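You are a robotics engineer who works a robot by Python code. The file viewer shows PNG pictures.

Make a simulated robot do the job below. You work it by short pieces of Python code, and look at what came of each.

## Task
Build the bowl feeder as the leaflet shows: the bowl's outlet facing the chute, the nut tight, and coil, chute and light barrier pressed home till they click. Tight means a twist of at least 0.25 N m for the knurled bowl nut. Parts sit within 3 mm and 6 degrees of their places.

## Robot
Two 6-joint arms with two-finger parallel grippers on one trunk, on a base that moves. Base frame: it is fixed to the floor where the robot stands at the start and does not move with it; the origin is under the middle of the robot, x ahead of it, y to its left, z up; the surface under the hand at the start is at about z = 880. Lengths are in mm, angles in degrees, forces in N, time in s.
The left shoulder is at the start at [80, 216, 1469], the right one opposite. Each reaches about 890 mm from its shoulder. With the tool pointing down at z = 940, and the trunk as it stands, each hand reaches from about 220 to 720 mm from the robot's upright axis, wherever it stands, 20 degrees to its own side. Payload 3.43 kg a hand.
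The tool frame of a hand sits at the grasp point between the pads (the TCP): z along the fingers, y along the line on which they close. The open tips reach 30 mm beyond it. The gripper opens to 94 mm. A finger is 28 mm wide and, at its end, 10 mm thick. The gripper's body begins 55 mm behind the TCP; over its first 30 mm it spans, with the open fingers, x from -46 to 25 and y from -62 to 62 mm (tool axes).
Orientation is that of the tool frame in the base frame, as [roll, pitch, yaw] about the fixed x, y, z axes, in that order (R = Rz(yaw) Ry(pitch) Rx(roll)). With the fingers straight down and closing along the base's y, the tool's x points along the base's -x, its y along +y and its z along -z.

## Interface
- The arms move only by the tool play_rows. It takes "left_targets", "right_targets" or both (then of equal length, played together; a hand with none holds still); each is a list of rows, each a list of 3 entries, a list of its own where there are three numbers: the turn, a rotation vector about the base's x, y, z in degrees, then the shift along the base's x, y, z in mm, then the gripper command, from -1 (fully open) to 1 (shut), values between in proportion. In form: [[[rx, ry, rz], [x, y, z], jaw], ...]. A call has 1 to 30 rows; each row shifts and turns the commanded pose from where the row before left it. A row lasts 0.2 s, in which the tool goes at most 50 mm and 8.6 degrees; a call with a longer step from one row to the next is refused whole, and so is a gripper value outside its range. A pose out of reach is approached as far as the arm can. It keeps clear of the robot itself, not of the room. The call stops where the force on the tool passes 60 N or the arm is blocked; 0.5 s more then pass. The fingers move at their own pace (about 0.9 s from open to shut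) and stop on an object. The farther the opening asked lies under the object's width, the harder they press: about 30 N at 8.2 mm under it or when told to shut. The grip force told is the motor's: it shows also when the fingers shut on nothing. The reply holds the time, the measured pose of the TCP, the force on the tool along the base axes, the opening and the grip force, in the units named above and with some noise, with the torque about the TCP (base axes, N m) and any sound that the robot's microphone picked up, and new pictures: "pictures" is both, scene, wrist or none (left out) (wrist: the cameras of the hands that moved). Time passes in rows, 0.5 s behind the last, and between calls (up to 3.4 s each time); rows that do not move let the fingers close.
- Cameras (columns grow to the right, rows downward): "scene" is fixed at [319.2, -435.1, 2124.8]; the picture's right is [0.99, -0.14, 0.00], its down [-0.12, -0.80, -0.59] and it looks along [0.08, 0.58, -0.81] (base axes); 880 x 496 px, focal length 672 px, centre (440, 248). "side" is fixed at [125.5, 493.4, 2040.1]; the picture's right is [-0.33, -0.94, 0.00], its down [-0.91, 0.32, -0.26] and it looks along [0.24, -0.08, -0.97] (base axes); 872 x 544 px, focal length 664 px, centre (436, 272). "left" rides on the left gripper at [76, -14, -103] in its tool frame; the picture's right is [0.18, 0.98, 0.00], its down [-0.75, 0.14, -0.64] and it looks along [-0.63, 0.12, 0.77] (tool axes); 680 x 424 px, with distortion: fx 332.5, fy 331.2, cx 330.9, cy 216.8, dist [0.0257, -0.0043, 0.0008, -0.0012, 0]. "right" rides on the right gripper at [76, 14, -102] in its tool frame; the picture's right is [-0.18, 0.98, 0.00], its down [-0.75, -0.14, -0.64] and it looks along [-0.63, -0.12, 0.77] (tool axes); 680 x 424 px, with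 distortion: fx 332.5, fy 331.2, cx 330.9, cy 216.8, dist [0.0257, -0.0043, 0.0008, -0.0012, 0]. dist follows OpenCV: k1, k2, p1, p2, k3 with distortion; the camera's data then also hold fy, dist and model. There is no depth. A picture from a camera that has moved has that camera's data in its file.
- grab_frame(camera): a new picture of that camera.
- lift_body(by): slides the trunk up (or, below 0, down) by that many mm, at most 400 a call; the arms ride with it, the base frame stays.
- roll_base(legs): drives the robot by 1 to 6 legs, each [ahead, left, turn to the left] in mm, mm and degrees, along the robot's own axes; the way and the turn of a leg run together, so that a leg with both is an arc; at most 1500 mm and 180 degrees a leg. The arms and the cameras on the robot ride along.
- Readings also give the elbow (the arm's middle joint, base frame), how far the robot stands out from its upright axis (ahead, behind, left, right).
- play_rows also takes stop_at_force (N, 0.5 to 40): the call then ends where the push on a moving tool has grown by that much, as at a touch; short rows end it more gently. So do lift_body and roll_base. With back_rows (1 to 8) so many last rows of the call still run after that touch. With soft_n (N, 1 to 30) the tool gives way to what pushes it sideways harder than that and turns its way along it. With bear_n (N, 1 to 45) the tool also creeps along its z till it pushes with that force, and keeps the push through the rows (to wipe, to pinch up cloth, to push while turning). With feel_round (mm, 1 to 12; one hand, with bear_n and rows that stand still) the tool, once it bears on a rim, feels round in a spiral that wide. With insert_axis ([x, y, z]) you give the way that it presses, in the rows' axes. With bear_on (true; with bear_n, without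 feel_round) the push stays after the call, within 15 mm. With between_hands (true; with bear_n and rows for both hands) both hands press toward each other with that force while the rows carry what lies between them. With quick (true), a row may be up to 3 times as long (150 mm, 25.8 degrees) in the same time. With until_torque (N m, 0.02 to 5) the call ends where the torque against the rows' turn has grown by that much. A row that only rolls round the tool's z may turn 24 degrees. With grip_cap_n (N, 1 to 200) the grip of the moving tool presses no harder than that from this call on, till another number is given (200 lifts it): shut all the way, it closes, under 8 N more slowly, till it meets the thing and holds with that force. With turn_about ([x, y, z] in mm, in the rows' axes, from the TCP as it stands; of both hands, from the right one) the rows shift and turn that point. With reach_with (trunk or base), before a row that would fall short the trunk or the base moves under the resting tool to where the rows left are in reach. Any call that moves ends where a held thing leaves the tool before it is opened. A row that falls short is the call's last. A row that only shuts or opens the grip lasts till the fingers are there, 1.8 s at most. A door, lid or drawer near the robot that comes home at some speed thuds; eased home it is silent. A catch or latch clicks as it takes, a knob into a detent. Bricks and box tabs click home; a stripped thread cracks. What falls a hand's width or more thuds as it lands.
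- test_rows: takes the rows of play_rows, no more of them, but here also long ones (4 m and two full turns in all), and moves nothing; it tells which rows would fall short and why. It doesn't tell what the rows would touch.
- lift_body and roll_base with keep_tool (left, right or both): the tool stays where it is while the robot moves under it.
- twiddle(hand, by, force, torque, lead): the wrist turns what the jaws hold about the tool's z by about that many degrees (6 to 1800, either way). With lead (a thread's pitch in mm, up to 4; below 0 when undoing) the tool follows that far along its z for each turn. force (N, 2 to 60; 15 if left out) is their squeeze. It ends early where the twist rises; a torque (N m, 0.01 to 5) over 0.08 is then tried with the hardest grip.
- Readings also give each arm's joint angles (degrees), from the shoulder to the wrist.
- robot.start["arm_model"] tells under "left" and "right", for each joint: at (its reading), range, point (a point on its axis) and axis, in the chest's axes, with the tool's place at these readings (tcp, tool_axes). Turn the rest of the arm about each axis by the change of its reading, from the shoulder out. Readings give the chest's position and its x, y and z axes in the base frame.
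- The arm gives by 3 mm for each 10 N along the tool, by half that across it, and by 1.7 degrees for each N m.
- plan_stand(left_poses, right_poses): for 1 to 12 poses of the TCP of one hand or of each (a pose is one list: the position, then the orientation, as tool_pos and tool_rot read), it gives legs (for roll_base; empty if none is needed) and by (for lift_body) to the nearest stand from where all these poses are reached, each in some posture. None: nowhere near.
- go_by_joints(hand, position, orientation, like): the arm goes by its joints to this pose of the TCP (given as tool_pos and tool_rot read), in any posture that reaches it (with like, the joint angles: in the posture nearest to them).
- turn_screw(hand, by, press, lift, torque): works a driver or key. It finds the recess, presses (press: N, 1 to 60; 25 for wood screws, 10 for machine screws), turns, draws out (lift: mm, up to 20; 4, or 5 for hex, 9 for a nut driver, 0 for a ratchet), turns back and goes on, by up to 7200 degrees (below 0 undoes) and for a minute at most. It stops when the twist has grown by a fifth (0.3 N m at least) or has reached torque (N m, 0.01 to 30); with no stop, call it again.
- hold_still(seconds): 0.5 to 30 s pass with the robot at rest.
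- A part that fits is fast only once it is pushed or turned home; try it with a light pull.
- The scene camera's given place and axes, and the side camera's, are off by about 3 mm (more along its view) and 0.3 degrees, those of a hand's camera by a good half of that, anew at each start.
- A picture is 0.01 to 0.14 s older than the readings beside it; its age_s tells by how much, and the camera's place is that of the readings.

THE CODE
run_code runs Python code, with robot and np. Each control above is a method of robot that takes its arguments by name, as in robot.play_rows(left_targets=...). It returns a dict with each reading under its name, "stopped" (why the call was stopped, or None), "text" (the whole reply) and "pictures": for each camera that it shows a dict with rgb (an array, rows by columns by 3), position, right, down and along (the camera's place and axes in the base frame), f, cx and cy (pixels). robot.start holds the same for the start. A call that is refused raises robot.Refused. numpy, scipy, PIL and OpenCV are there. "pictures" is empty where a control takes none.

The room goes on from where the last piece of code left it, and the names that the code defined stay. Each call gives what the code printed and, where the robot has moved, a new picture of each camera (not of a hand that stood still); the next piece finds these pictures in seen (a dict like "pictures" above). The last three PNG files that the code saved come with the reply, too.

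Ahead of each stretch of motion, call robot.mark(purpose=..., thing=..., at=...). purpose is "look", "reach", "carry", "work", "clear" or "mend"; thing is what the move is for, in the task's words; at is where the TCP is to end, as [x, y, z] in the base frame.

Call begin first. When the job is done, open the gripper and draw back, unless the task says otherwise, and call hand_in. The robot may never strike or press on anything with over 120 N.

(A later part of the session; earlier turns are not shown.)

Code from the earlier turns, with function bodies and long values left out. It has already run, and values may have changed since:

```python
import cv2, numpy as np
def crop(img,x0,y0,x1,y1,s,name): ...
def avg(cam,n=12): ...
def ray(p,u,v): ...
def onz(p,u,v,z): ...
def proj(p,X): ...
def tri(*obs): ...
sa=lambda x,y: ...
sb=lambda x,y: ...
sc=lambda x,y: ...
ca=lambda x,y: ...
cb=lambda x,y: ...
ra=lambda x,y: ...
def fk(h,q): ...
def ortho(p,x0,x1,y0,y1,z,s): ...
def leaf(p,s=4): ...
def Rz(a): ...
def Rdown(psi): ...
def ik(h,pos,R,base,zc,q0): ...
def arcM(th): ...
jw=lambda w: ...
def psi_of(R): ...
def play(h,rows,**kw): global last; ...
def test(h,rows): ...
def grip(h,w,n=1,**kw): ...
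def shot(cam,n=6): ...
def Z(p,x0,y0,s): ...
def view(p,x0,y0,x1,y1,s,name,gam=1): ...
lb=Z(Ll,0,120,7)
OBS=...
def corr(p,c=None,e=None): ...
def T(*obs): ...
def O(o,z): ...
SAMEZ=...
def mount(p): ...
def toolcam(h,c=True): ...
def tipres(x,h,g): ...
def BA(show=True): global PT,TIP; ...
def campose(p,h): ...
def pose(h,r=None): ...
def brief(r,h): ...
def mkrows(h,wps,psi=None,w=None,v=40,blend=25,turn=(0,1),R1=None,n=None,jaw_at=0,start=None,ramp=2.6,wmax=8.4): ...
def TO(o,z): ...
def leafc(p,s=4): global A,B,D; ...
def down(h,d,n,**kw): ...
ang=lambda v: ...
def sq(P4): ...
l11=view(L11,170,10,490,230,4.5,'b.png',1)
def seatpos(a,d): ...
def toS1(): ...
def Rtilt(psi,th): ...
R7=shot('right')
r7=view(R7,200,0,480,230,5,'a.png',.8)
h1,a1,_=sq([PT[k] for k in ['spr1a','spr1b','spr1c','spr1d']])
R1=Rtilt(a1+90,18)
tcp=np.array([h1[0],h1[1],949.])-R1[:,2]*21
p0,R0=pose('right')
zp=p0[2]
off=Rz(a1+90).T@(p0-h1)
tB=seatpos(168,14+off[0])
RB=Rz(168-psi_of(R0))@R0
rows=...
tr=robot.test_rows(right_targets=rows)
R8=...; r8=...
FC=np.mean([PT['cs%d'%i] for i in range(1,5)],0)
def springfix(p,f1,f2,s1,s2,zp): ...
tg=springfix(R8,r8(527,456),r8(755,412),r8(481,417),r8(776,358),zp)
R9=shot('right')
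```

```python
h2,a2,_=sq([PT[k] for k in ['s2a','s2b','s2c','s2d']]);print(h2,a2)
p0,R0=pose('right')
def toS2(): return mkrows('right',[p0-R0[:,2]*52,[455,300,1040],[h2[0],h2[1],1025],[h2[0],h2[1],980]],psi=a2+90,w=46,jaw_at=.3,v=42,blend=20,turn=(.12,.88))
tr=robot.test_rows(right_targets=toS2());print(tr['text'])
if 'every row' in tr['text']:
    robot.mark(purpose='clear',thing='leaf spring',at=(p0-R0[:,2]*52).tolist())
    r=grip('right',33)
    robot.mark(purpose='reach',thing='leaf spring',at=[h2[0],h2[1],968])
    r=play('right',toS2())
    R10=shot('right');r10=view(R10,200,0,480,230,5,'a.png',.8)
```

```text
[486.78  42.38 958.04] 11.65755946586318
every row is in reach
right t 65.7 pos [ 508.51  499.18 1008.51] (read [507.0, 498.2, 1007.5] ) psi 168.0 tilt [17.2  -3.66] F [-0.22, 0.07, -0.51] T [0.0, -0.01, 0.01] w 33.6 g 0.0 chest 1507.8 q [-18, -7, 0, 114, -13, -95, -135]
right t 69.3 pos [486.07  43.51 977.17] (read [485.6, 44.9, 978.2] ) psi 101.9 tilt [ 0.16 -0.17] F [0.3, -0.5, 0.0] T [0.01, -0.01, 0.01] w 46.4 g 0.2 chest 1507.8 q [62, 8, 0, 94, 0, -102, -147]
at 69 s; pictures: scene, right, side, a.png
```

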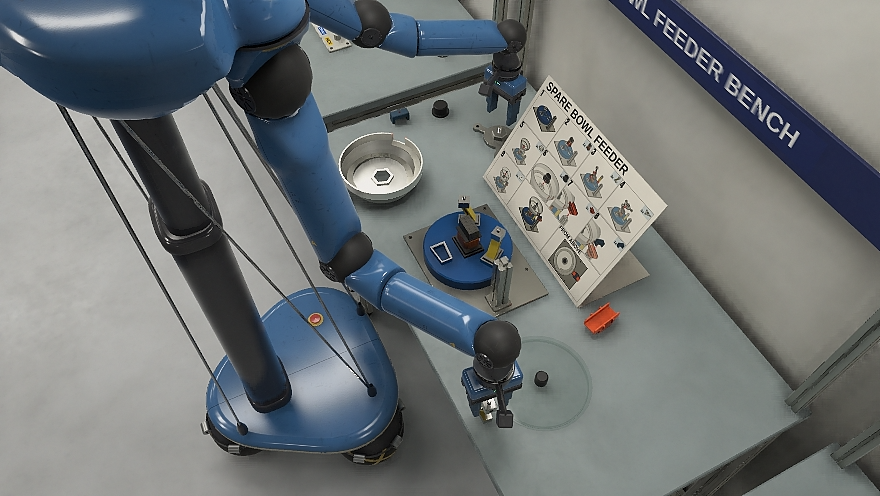

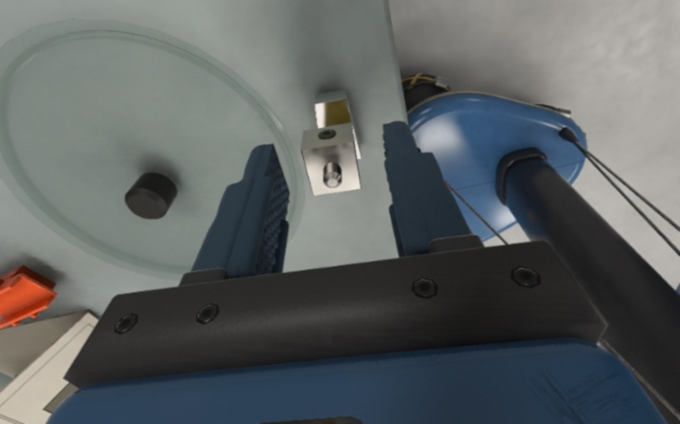

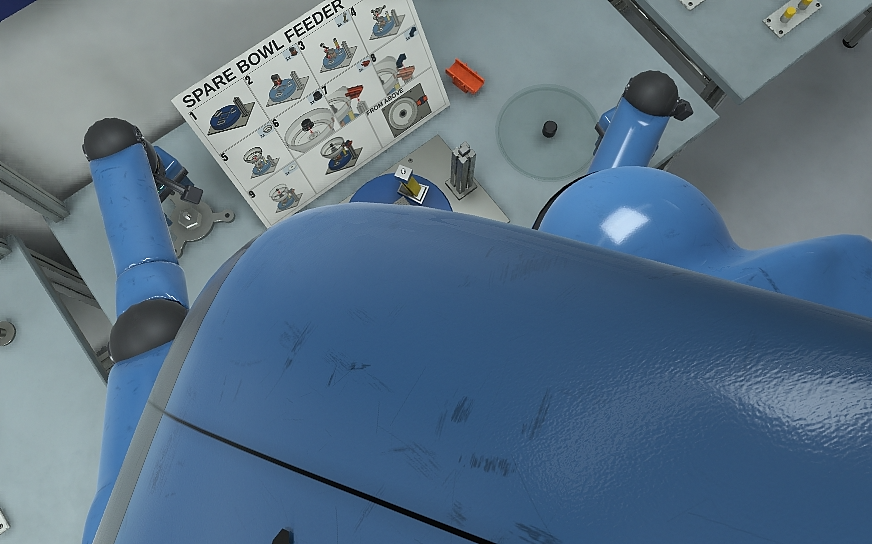

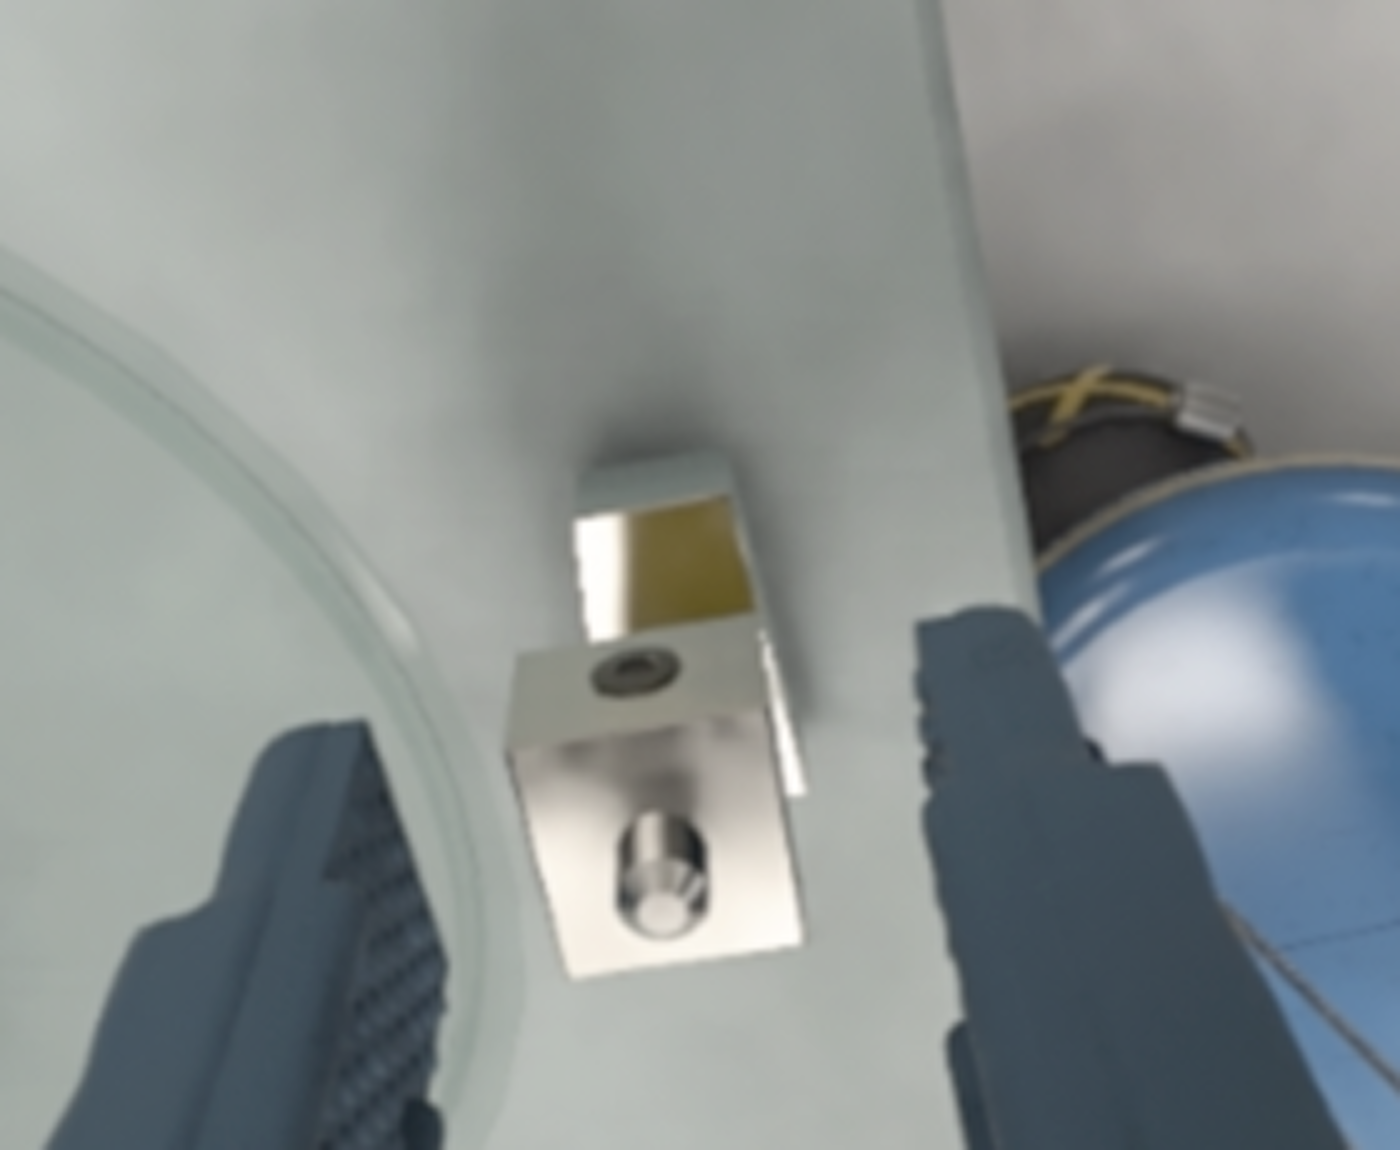

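```python
OBS['s2d'].append(r10(505,748));OBS['s2a'].append(r10(766,707));OBS['s2b'].append(r10(804,944));OBS['s2c'].append(r10(570,981))
BA(False)
h2,a2,_=sq([PT[k] for k in ['s2a','s2b','s2c','s2d']]);print(h2,a2)
assert np.linalg.norm(h2[:2]-[486.7,42.4])<2.5
r=play('right',mkrows('right',[[h2[0],h2[1],968]],psi=a2+90,v=6,ramp=1.5))
r=grip('right',0)
p0,R0=pose('right');zp=p0[2]
off=Rz(a2-90).T@(p0-h2);print('tcp from head',off)
tC=seatpos(-72,14+off[0]);print(tC)
robot.mark(purpose='carry',thing='leaf spring',at=[*tC,zp+40])
rows=mkrows('right',[[p0[0],p0[1],1000],[478,280,1030],[*tC,1031],[*tC,zp+58]],psi=108,v=28,blend=22,turn=(.2,.9),ramp=4)
tr=robot.test_rows(right_targets=rows);print(len(rows),tr['text'])
if 'every row' in tr['text']:
    r=play('right',rows)
    R11=shot('right');r11=view(R11,200,0,480,230,5,'a.png',.8)
```

```text
scene [ 2.45 -0.27  1.59  0.04  0.13 -0.26] side [-1.48 -1.18  1.84  0.03 -0.07  0.07] left [ 1.44 -1.46  2.38 -0.01  0.36 -0.  ] right [-0.52  0.02 -0.32 -0.04 -0.06  0.1 ] tip [29.18 47.57 13.59]
[486.75  42.25 957.76] 11.735694871410296
right t 70.2 pos [486.03  43.39 968.6 ] (read [486.1, 42.9, 969.3] ) psi 101.5 tilt [0.16 0.15] F [0.2, -0.1, 0.0] T [-0.03, -0.03, -0.02] w 46.4 g 0.1 chest 1507.8 q [63, 8, 0, 92, 0, -100, -147]
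right t 72.0 pos [486.    43.55 968.17] (read [486.1, 43.1, 968.9] ) psi 101.5 tilt [0.11 0.12] F [0.0, -0.07, 0.03] T [-0.04, 0.0, -0.01] w 21.3 g 30.7 chest 1507.8 q [63, 8, 0, 92, 0, -100, -147]
tcp from head [-1.43 -0.47 10.4 ]
[457.07 399.95]
18 every row is in reach
right t 75.9 pos [ 457.29  400.18 1028.22] (read [458.3, 400.1, 1027.0] ) psi 108.1 tilt [0.1  0.03] F [0.3, 0.8, -1.8] T [-0.02, -0.03, -0.01] w 21.3 g 29.8 chest 1507.8 q [3, -12, 0, 124, 0, -112, -94]
at 76 s; pictures: scene, right, side, a.png
```

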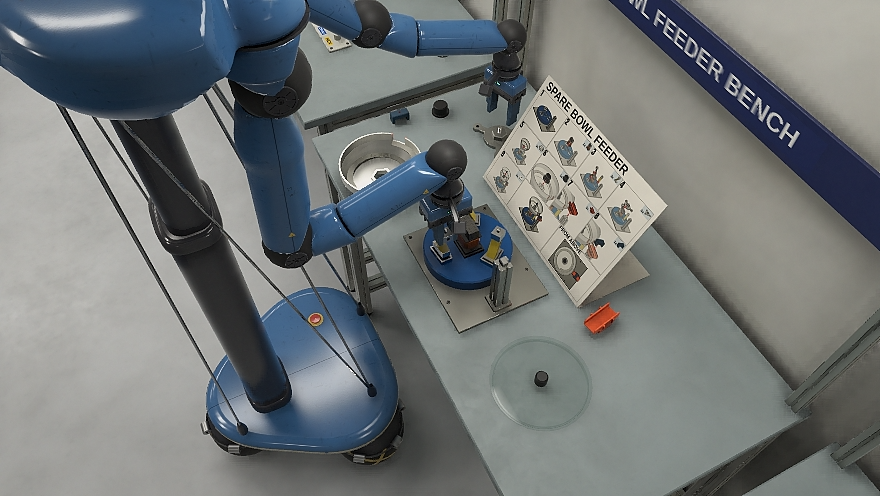

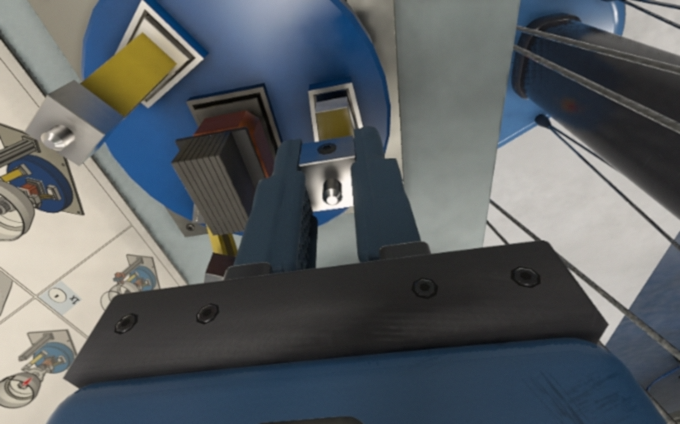

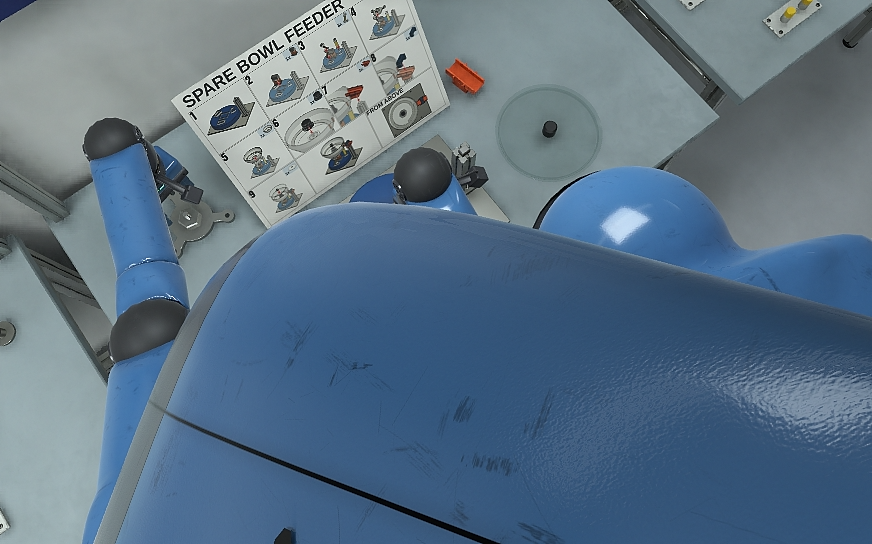

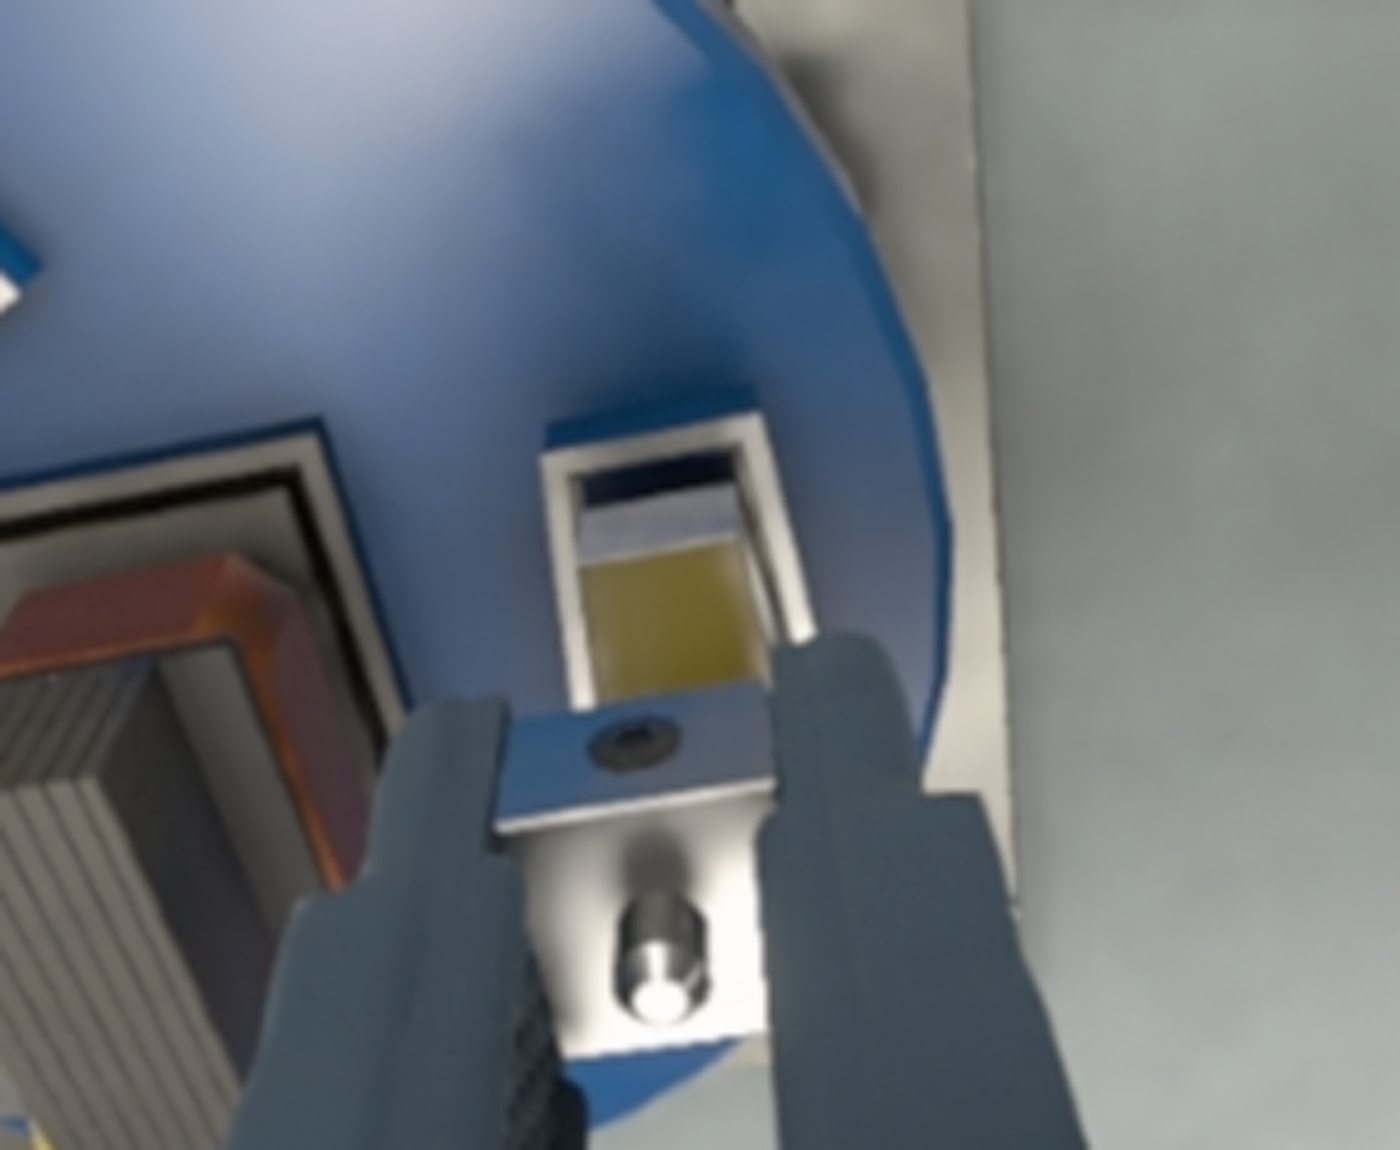

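```python
OBS['C2'].append(r11(540,455));OBS['C3'].append(r11(762,409))
tg=springfix(R11,r11(579,565),r11(742,535),r11(540,455),r11(762,409),zp)
assert np.linalg.norm(tg-tC)<2.5
tg=(tg+tC)/2
r=play('right',mkrows('right',[[*tg,zp+55],[*tg,zp+38]],v=4.5,blend=3,ramp=1.8),stop_at_force=6)
R12=shot('right');r12=view(R12,0,0,400,240,3.5,'a.png',1);print(zp+40)
r10c=view(R10,0,240,120,350,8,'b.png',.8)
```

```text
foot w 18.08318172137752 seat w 26.71698564354352 angles -161.7851920448156 -161.01943674125687 err [0.26 0.03] -> target [457.55 400.21]
right t 77.8 pos [ 458.46  399.11 1008.46] (read [457.6, 400.1, 1007.6] ) psi 108.2 tilt [-0.06  0.11] F [-1.4, 0.7, -1.5] T [0.03, 0.06, -0.04] w 21.1 g 29.5 chest 1506.6 q [3, -13, 0, 122, 0, -109, -94]
   STOP: stopped in row 7 (right hand): the force on the tool changed by as much as was asked; the commanded pose now lies on the row's line, as far along as the tool got {'stopped in row 7 (right hand)': "the force on the tool changed by as much as was asked; the commanded pose now lies on the row's line, as far along as the tool got"}
1008.16564752492
at 78 s; pictures: scene, right, side, a.png, b.png
```

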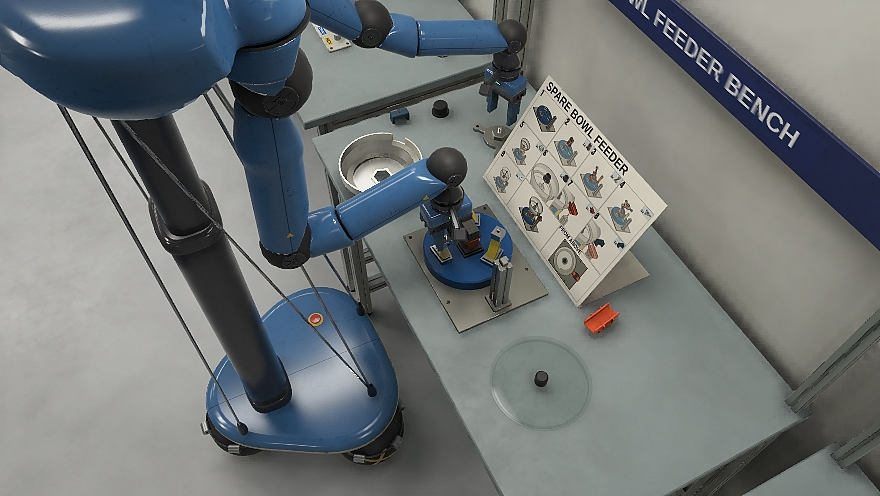

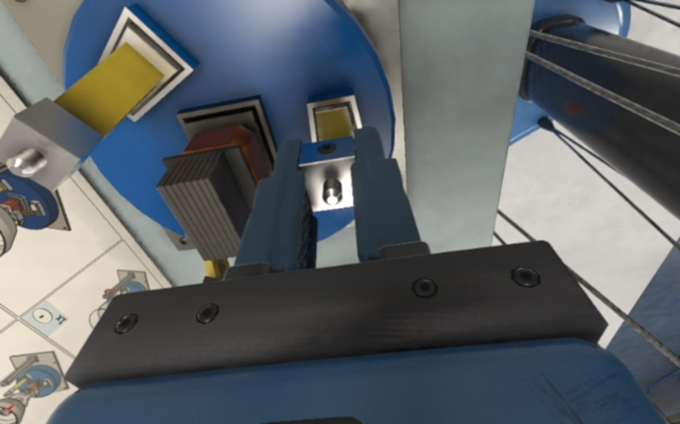

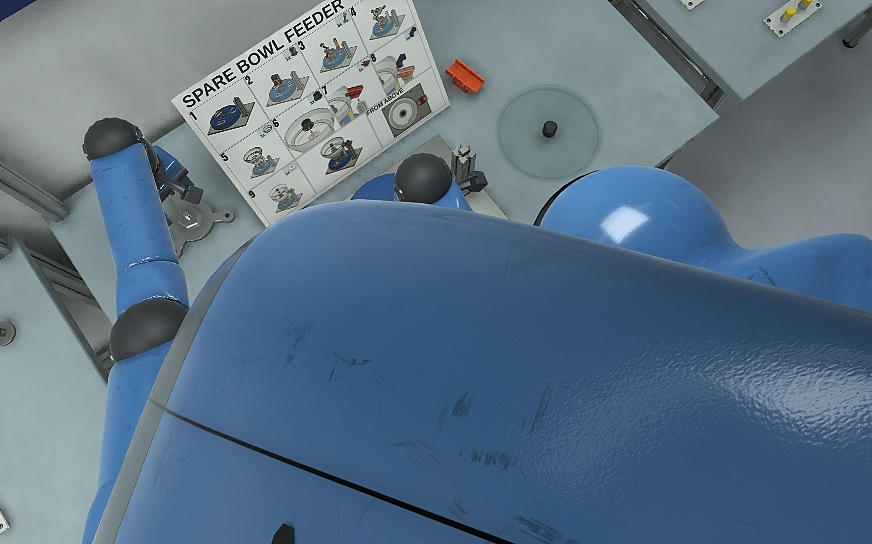

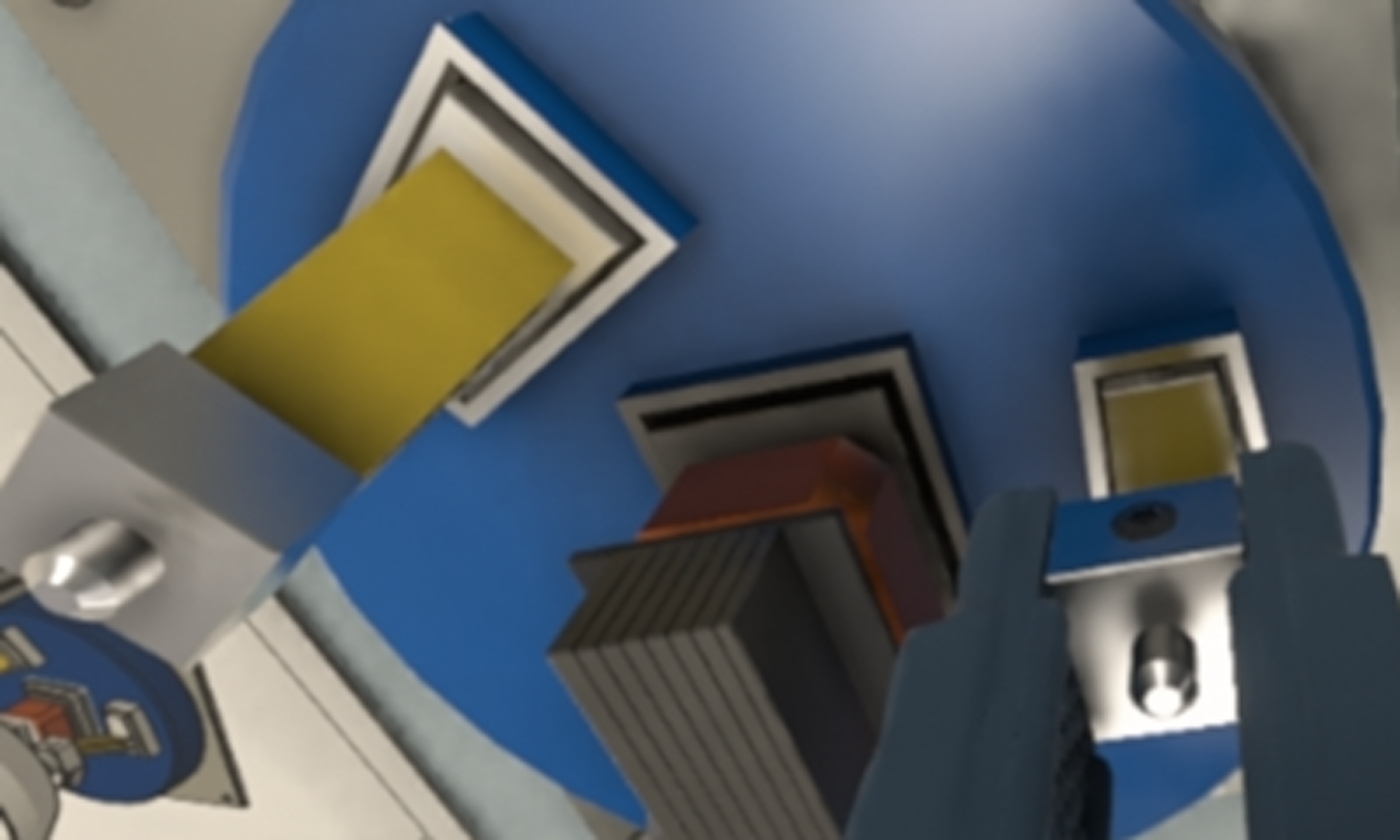

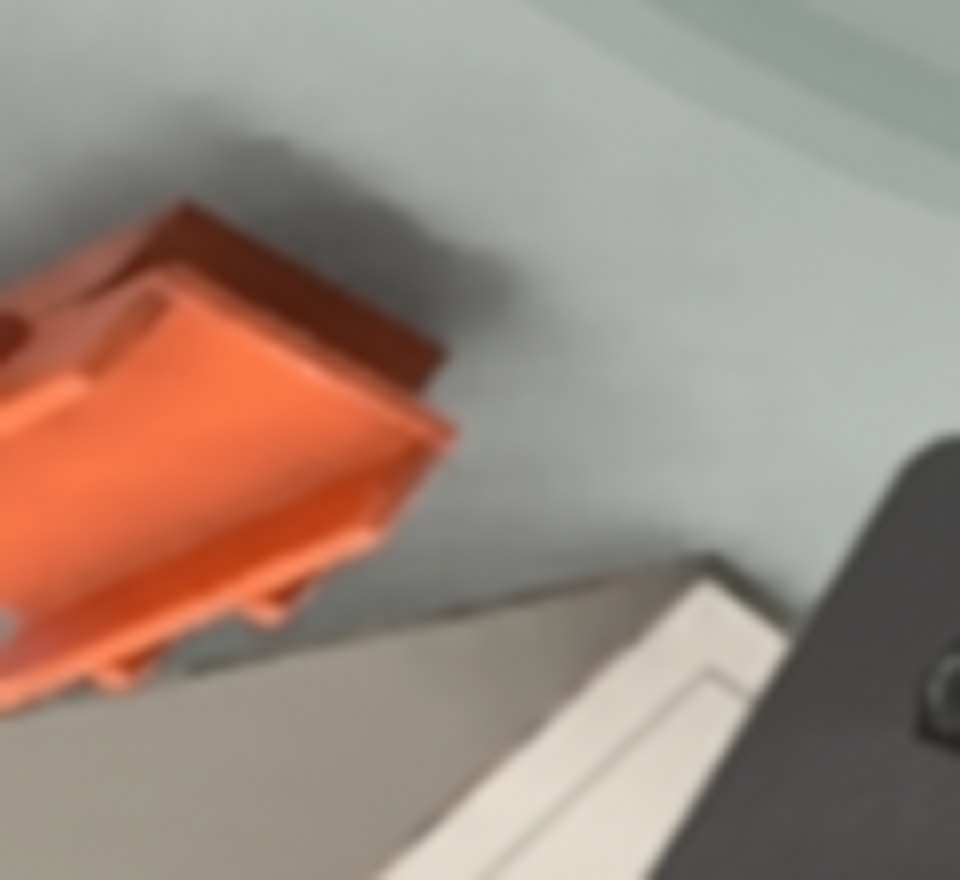

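```python
p0=pose('right')[0]
def back(): return mkrows('right',[[p0[0],p0[1],1036],[480,320,1036],[495,230,1036],[570,70,1030]],psi=60,w=60,jaw_at=.6,v=40,blend=14,turn=(.3,1))
tr=robot.test_rows(right_targets=back());print(tr['text'])
robot.mark(purpose='clear',thing='leaf spring',at=[570,70,1030])
r=grip('right',35)
r=play('right',back())
R13=shot('right')
SP=np.mean([PT[k] for k in ('sphole','sphole2','sphole3')],0);print(SP,[ (round(ang(PT[k]-SP),1),round(np.linalg.norm(PT[k]-SP),1)) for k in ('sphole','sphole2','sphole3')])
print([O(l11(*x),SP[2])-SP for x in [(745,270),(593,328)]],[ang(O(l11(*x),902)-SP) for x in [(748,303),(587,357),(873,402),(572,512),(838,550),(700,597)]])
rows=mkrows('left',[[SP[0],SP[1],960],[SP[0],SP[1],920]],psi=35.5,v=18,blend=10)
print(robot.test_rows(left_targets=rows)['text'])
C4=shot('scene',8);c4=view(C4,415,180,535,300,9,'a.png')
```

```text
every row is in reach
right t 78.6 pos [ 458.66  399.11 1008.34] (read [457.9, 400.1, 1007.4] ) psi 108.2 tilt [0.05 0.11] F [-0.22, -0.05, -0.25] T [-0.02, -0.01, 0.01] w 35.5 g 0.2 chest 1506.7 q [3, -13, 0, 122, 0, -109, -94]
right t 81.4 pos [ 568.09   70.34 1031.3 ] (read [569.1, 69.6, 1031.7] ) psi 59.8 tilt [-0.43  0.17] F [0.3, 0.3, -0.2] T [-0.01, 0.0, 0.02] w 60.5 g 0.0 chest 1506.7 q [53, 17, 0, 91, 0, -109, -95]
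[656.63 786.13 888.42] [(np.float64(138.1), np.float64(65.8)), (np.float64(18.2), np.float64(66.2)), (np.float64(-102.2), np.float64(66.1))]
[array([-16.7 , -12.18,   0.  ]), array([  2.74, -20.86,   0.  ])] [np.float64(-144.28733183490095), np.float64(-84.59671302752204), np.float64(158.7904879116202), np.float64(-25.84628941331897), np.float64(99.65619694364935), np.float64(38.07763081394785)]
left hand would fall short: row 4, 5, 6 (row 4: the arm is stretched; short by 9.0 mm and 0.0 degrees; the last pose is in reach with the trunk moved by -150.0 mm; with reach_with the robot looks for a place from which the rows are in reach)
at 81 s; pictures: scene, right, side, a.png
```

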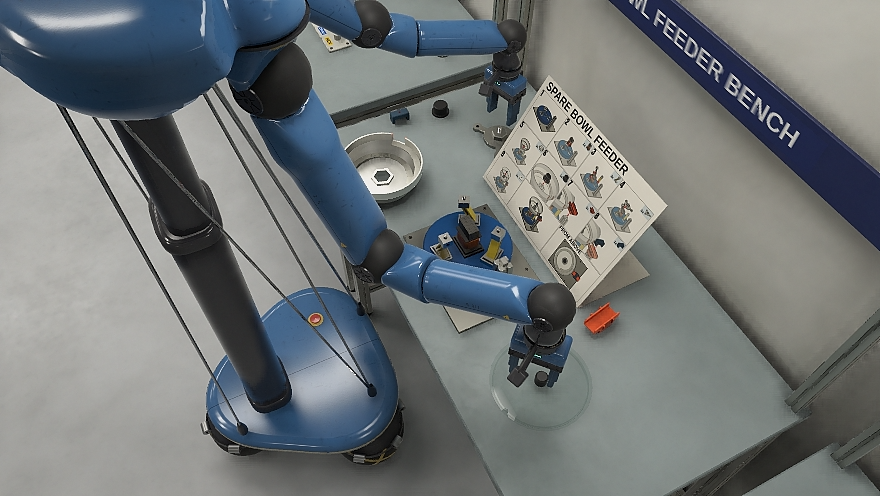

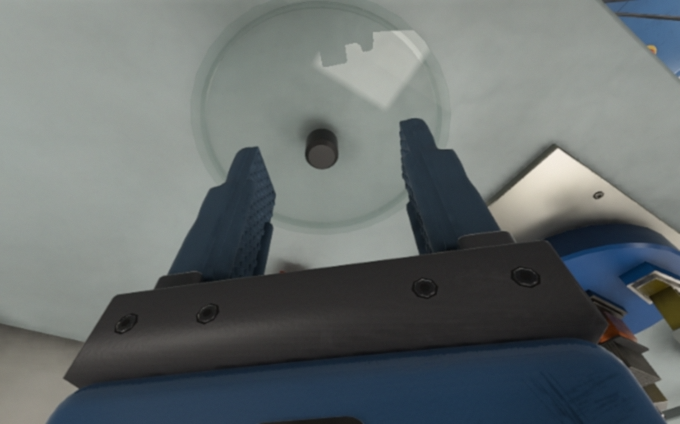

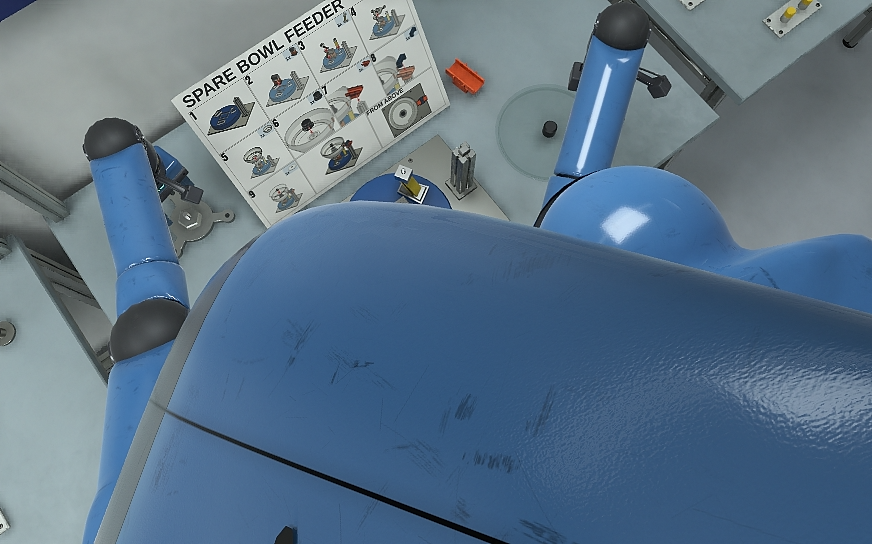

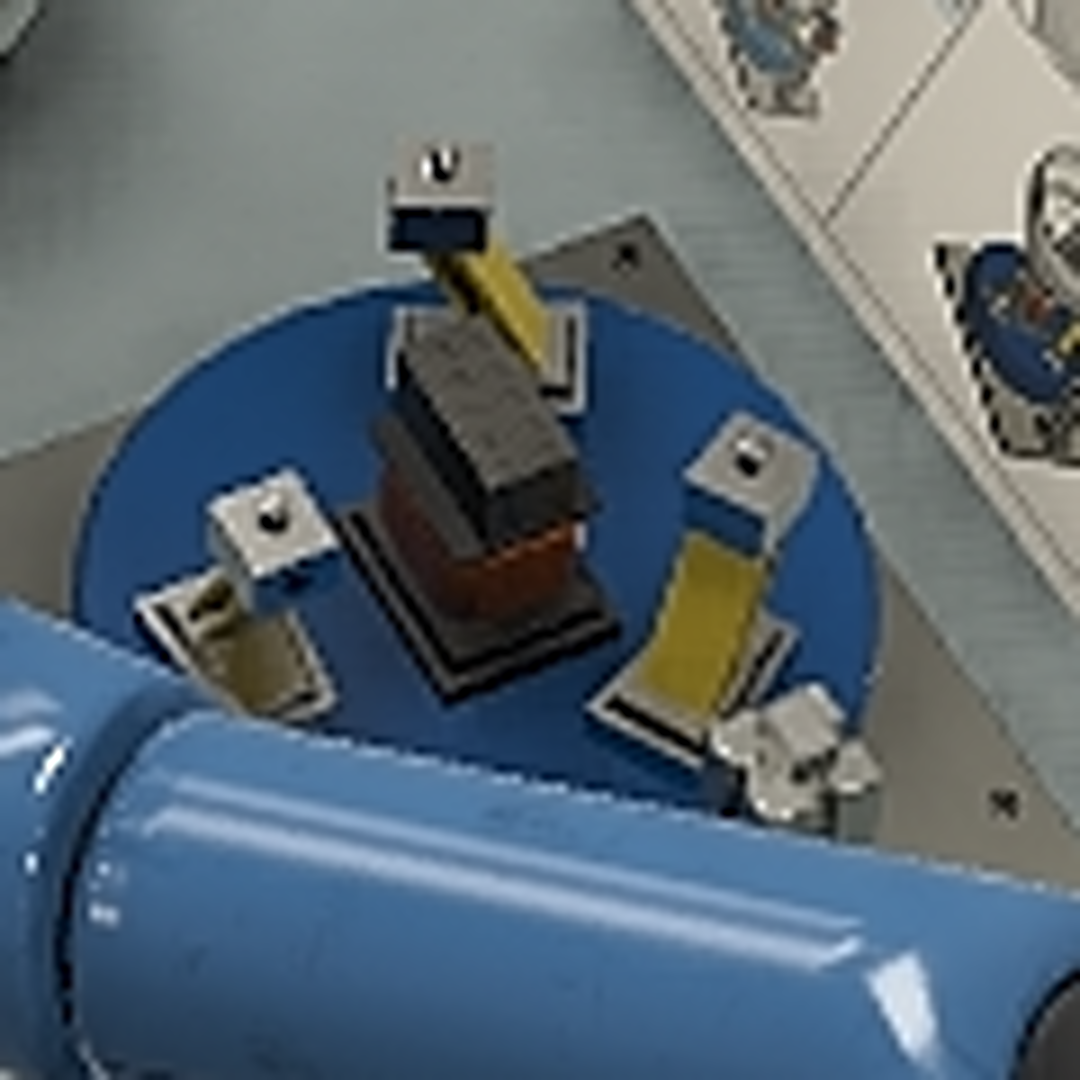

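```python
robot.mark(purpose='reach',thing='spider plate',at=[SP[0],SP[1],920])
r=robot.lift_body(by=-58);last=r;brief(r,'left')
r=play('left',mkrows('left',[[SP[0],SP[1],920]],psi=36,v=6,ramp=1.5),stop_at_force=8)
L12=shot('left');l12=view(L12,170,0,510,250,4,'a.png',1)
```

```text
left t 82.6 pos [656.68 782.16 932.45] (read [656.7, 782.0, 934.1] ) psi 35.0 tilt [-0.1   0.05] F [-0.2, -0.6, 0.2] T [0.02, 0.01, -0.01] w 56.1 g 0.2 chest 1448.9 q [-14, 45, 0, 38, 0, -82, 31]
left t 84.0 pos [655.84 785.13 919.88] (read [656.3, 786.6, 920.1] ) psi 35.9 tilt [-0.16  0.03] F [0.2, -0.7, 1.0] T [0.01, 0.0, 0.0] w 56.1 g 0.1 chest 1448.9 q [-13, 46, 0, 33, 0, -79, 32]
at 84 s; pictures: scene, right, left, side, a.png
```

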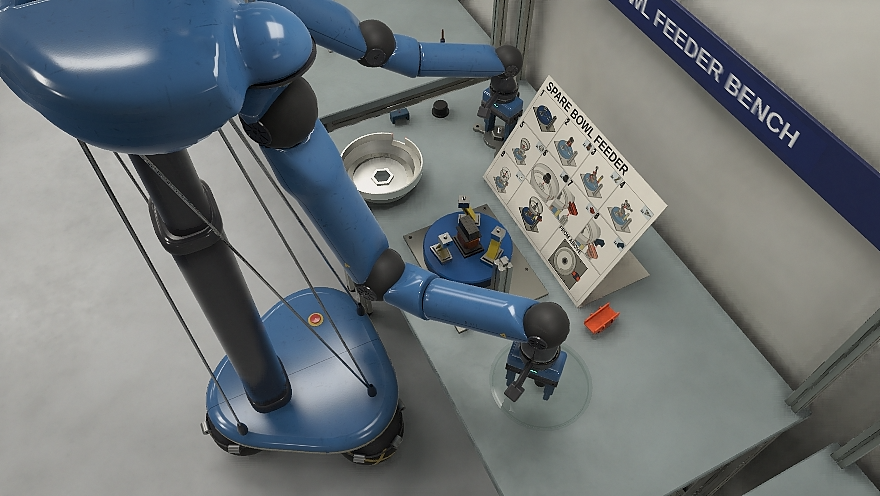

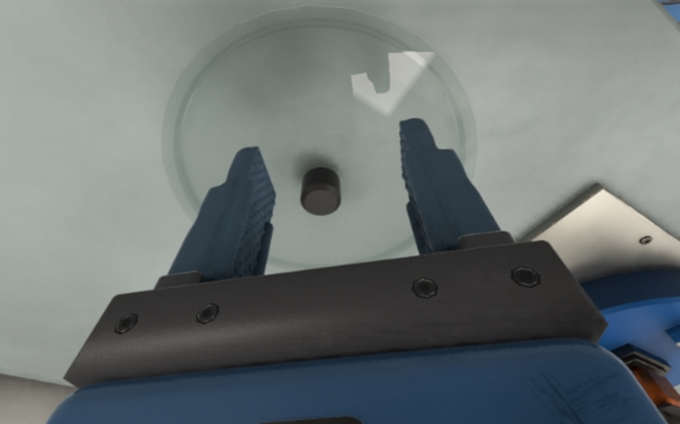

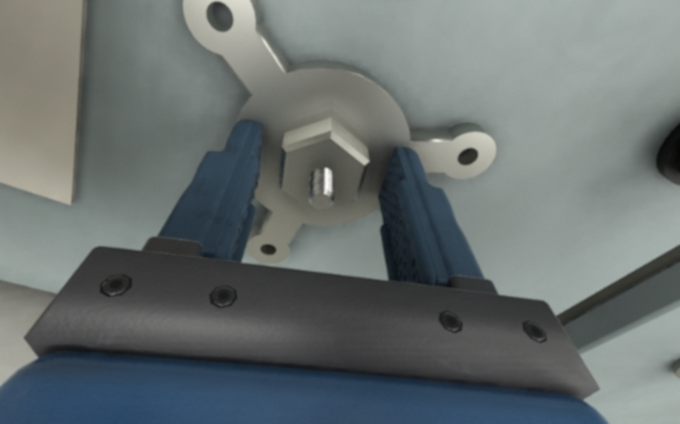

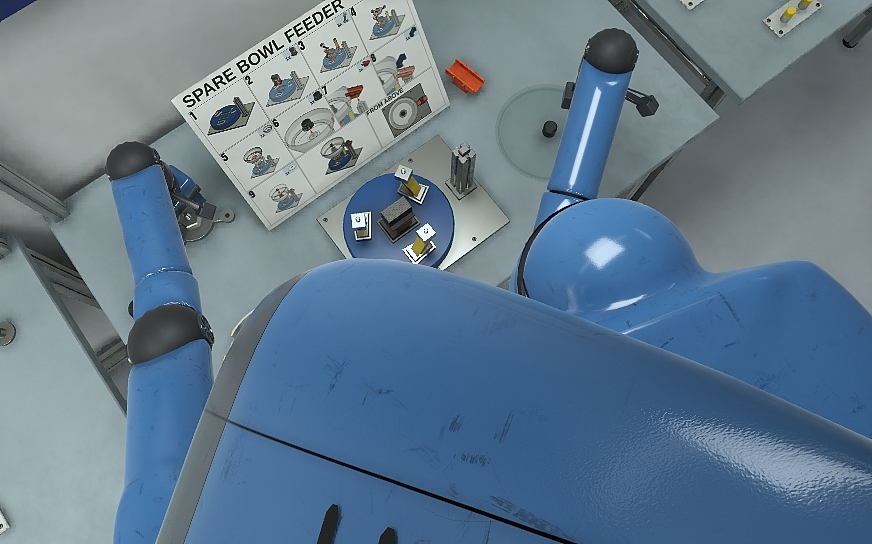

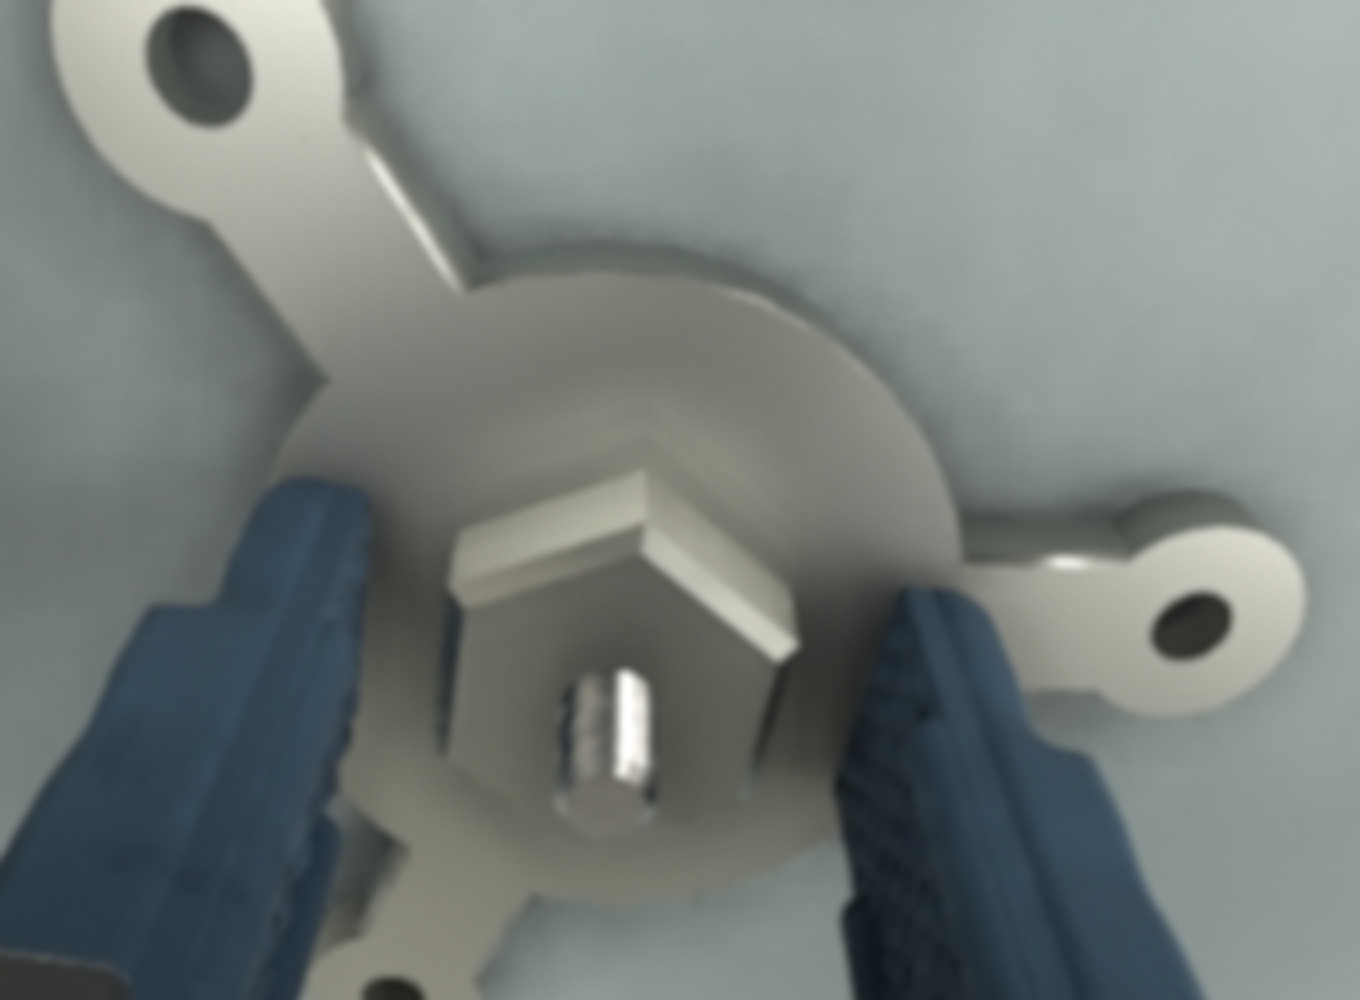

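```python
S2=shot('side',8);s2=view(S2,335,135,495,275,8,'a.png');R14=shot('right')
r=grip('left',0)
zp=pose('left')[0][2]
robot.mark(purpose='carry',thing='spider plate',at=[FC[0],FC[1],zp+120])
r=robot.lift_body(by=58);last=r;brief(r,'left')
L13=shot('left');l13=view(L13,170,0,510,270,4,'b.png',1)
```

```text
left t 85.2 pos [655.63 786.88 921.7 ] (read [655.8, 785.9, 921.3] ) psi 36.1 tilt [-0.15  0.05] F [0.37, -0.17, 0.91] T [-0.19, 0.1, -0.05] w 35.6 g 30.2 chest 1448.9 q [-13, 46, 0, 33, 0, -79, 32]
left t 86.5 pos [655.33 786.24 977.27] (read [657.6, 786.6, 977.7] ) psi 35.9 tilt [-0.28  0.04] F [0.0, 0.0, -2.3] T [0.0, -0.02, -0.02] w 35.6 g 30.0 chest 1506.6 q [-13, 46, 0, 33, 0, -79, 32]
at 87 s; pictures: scene, right, left, side, a.png, b.png
```

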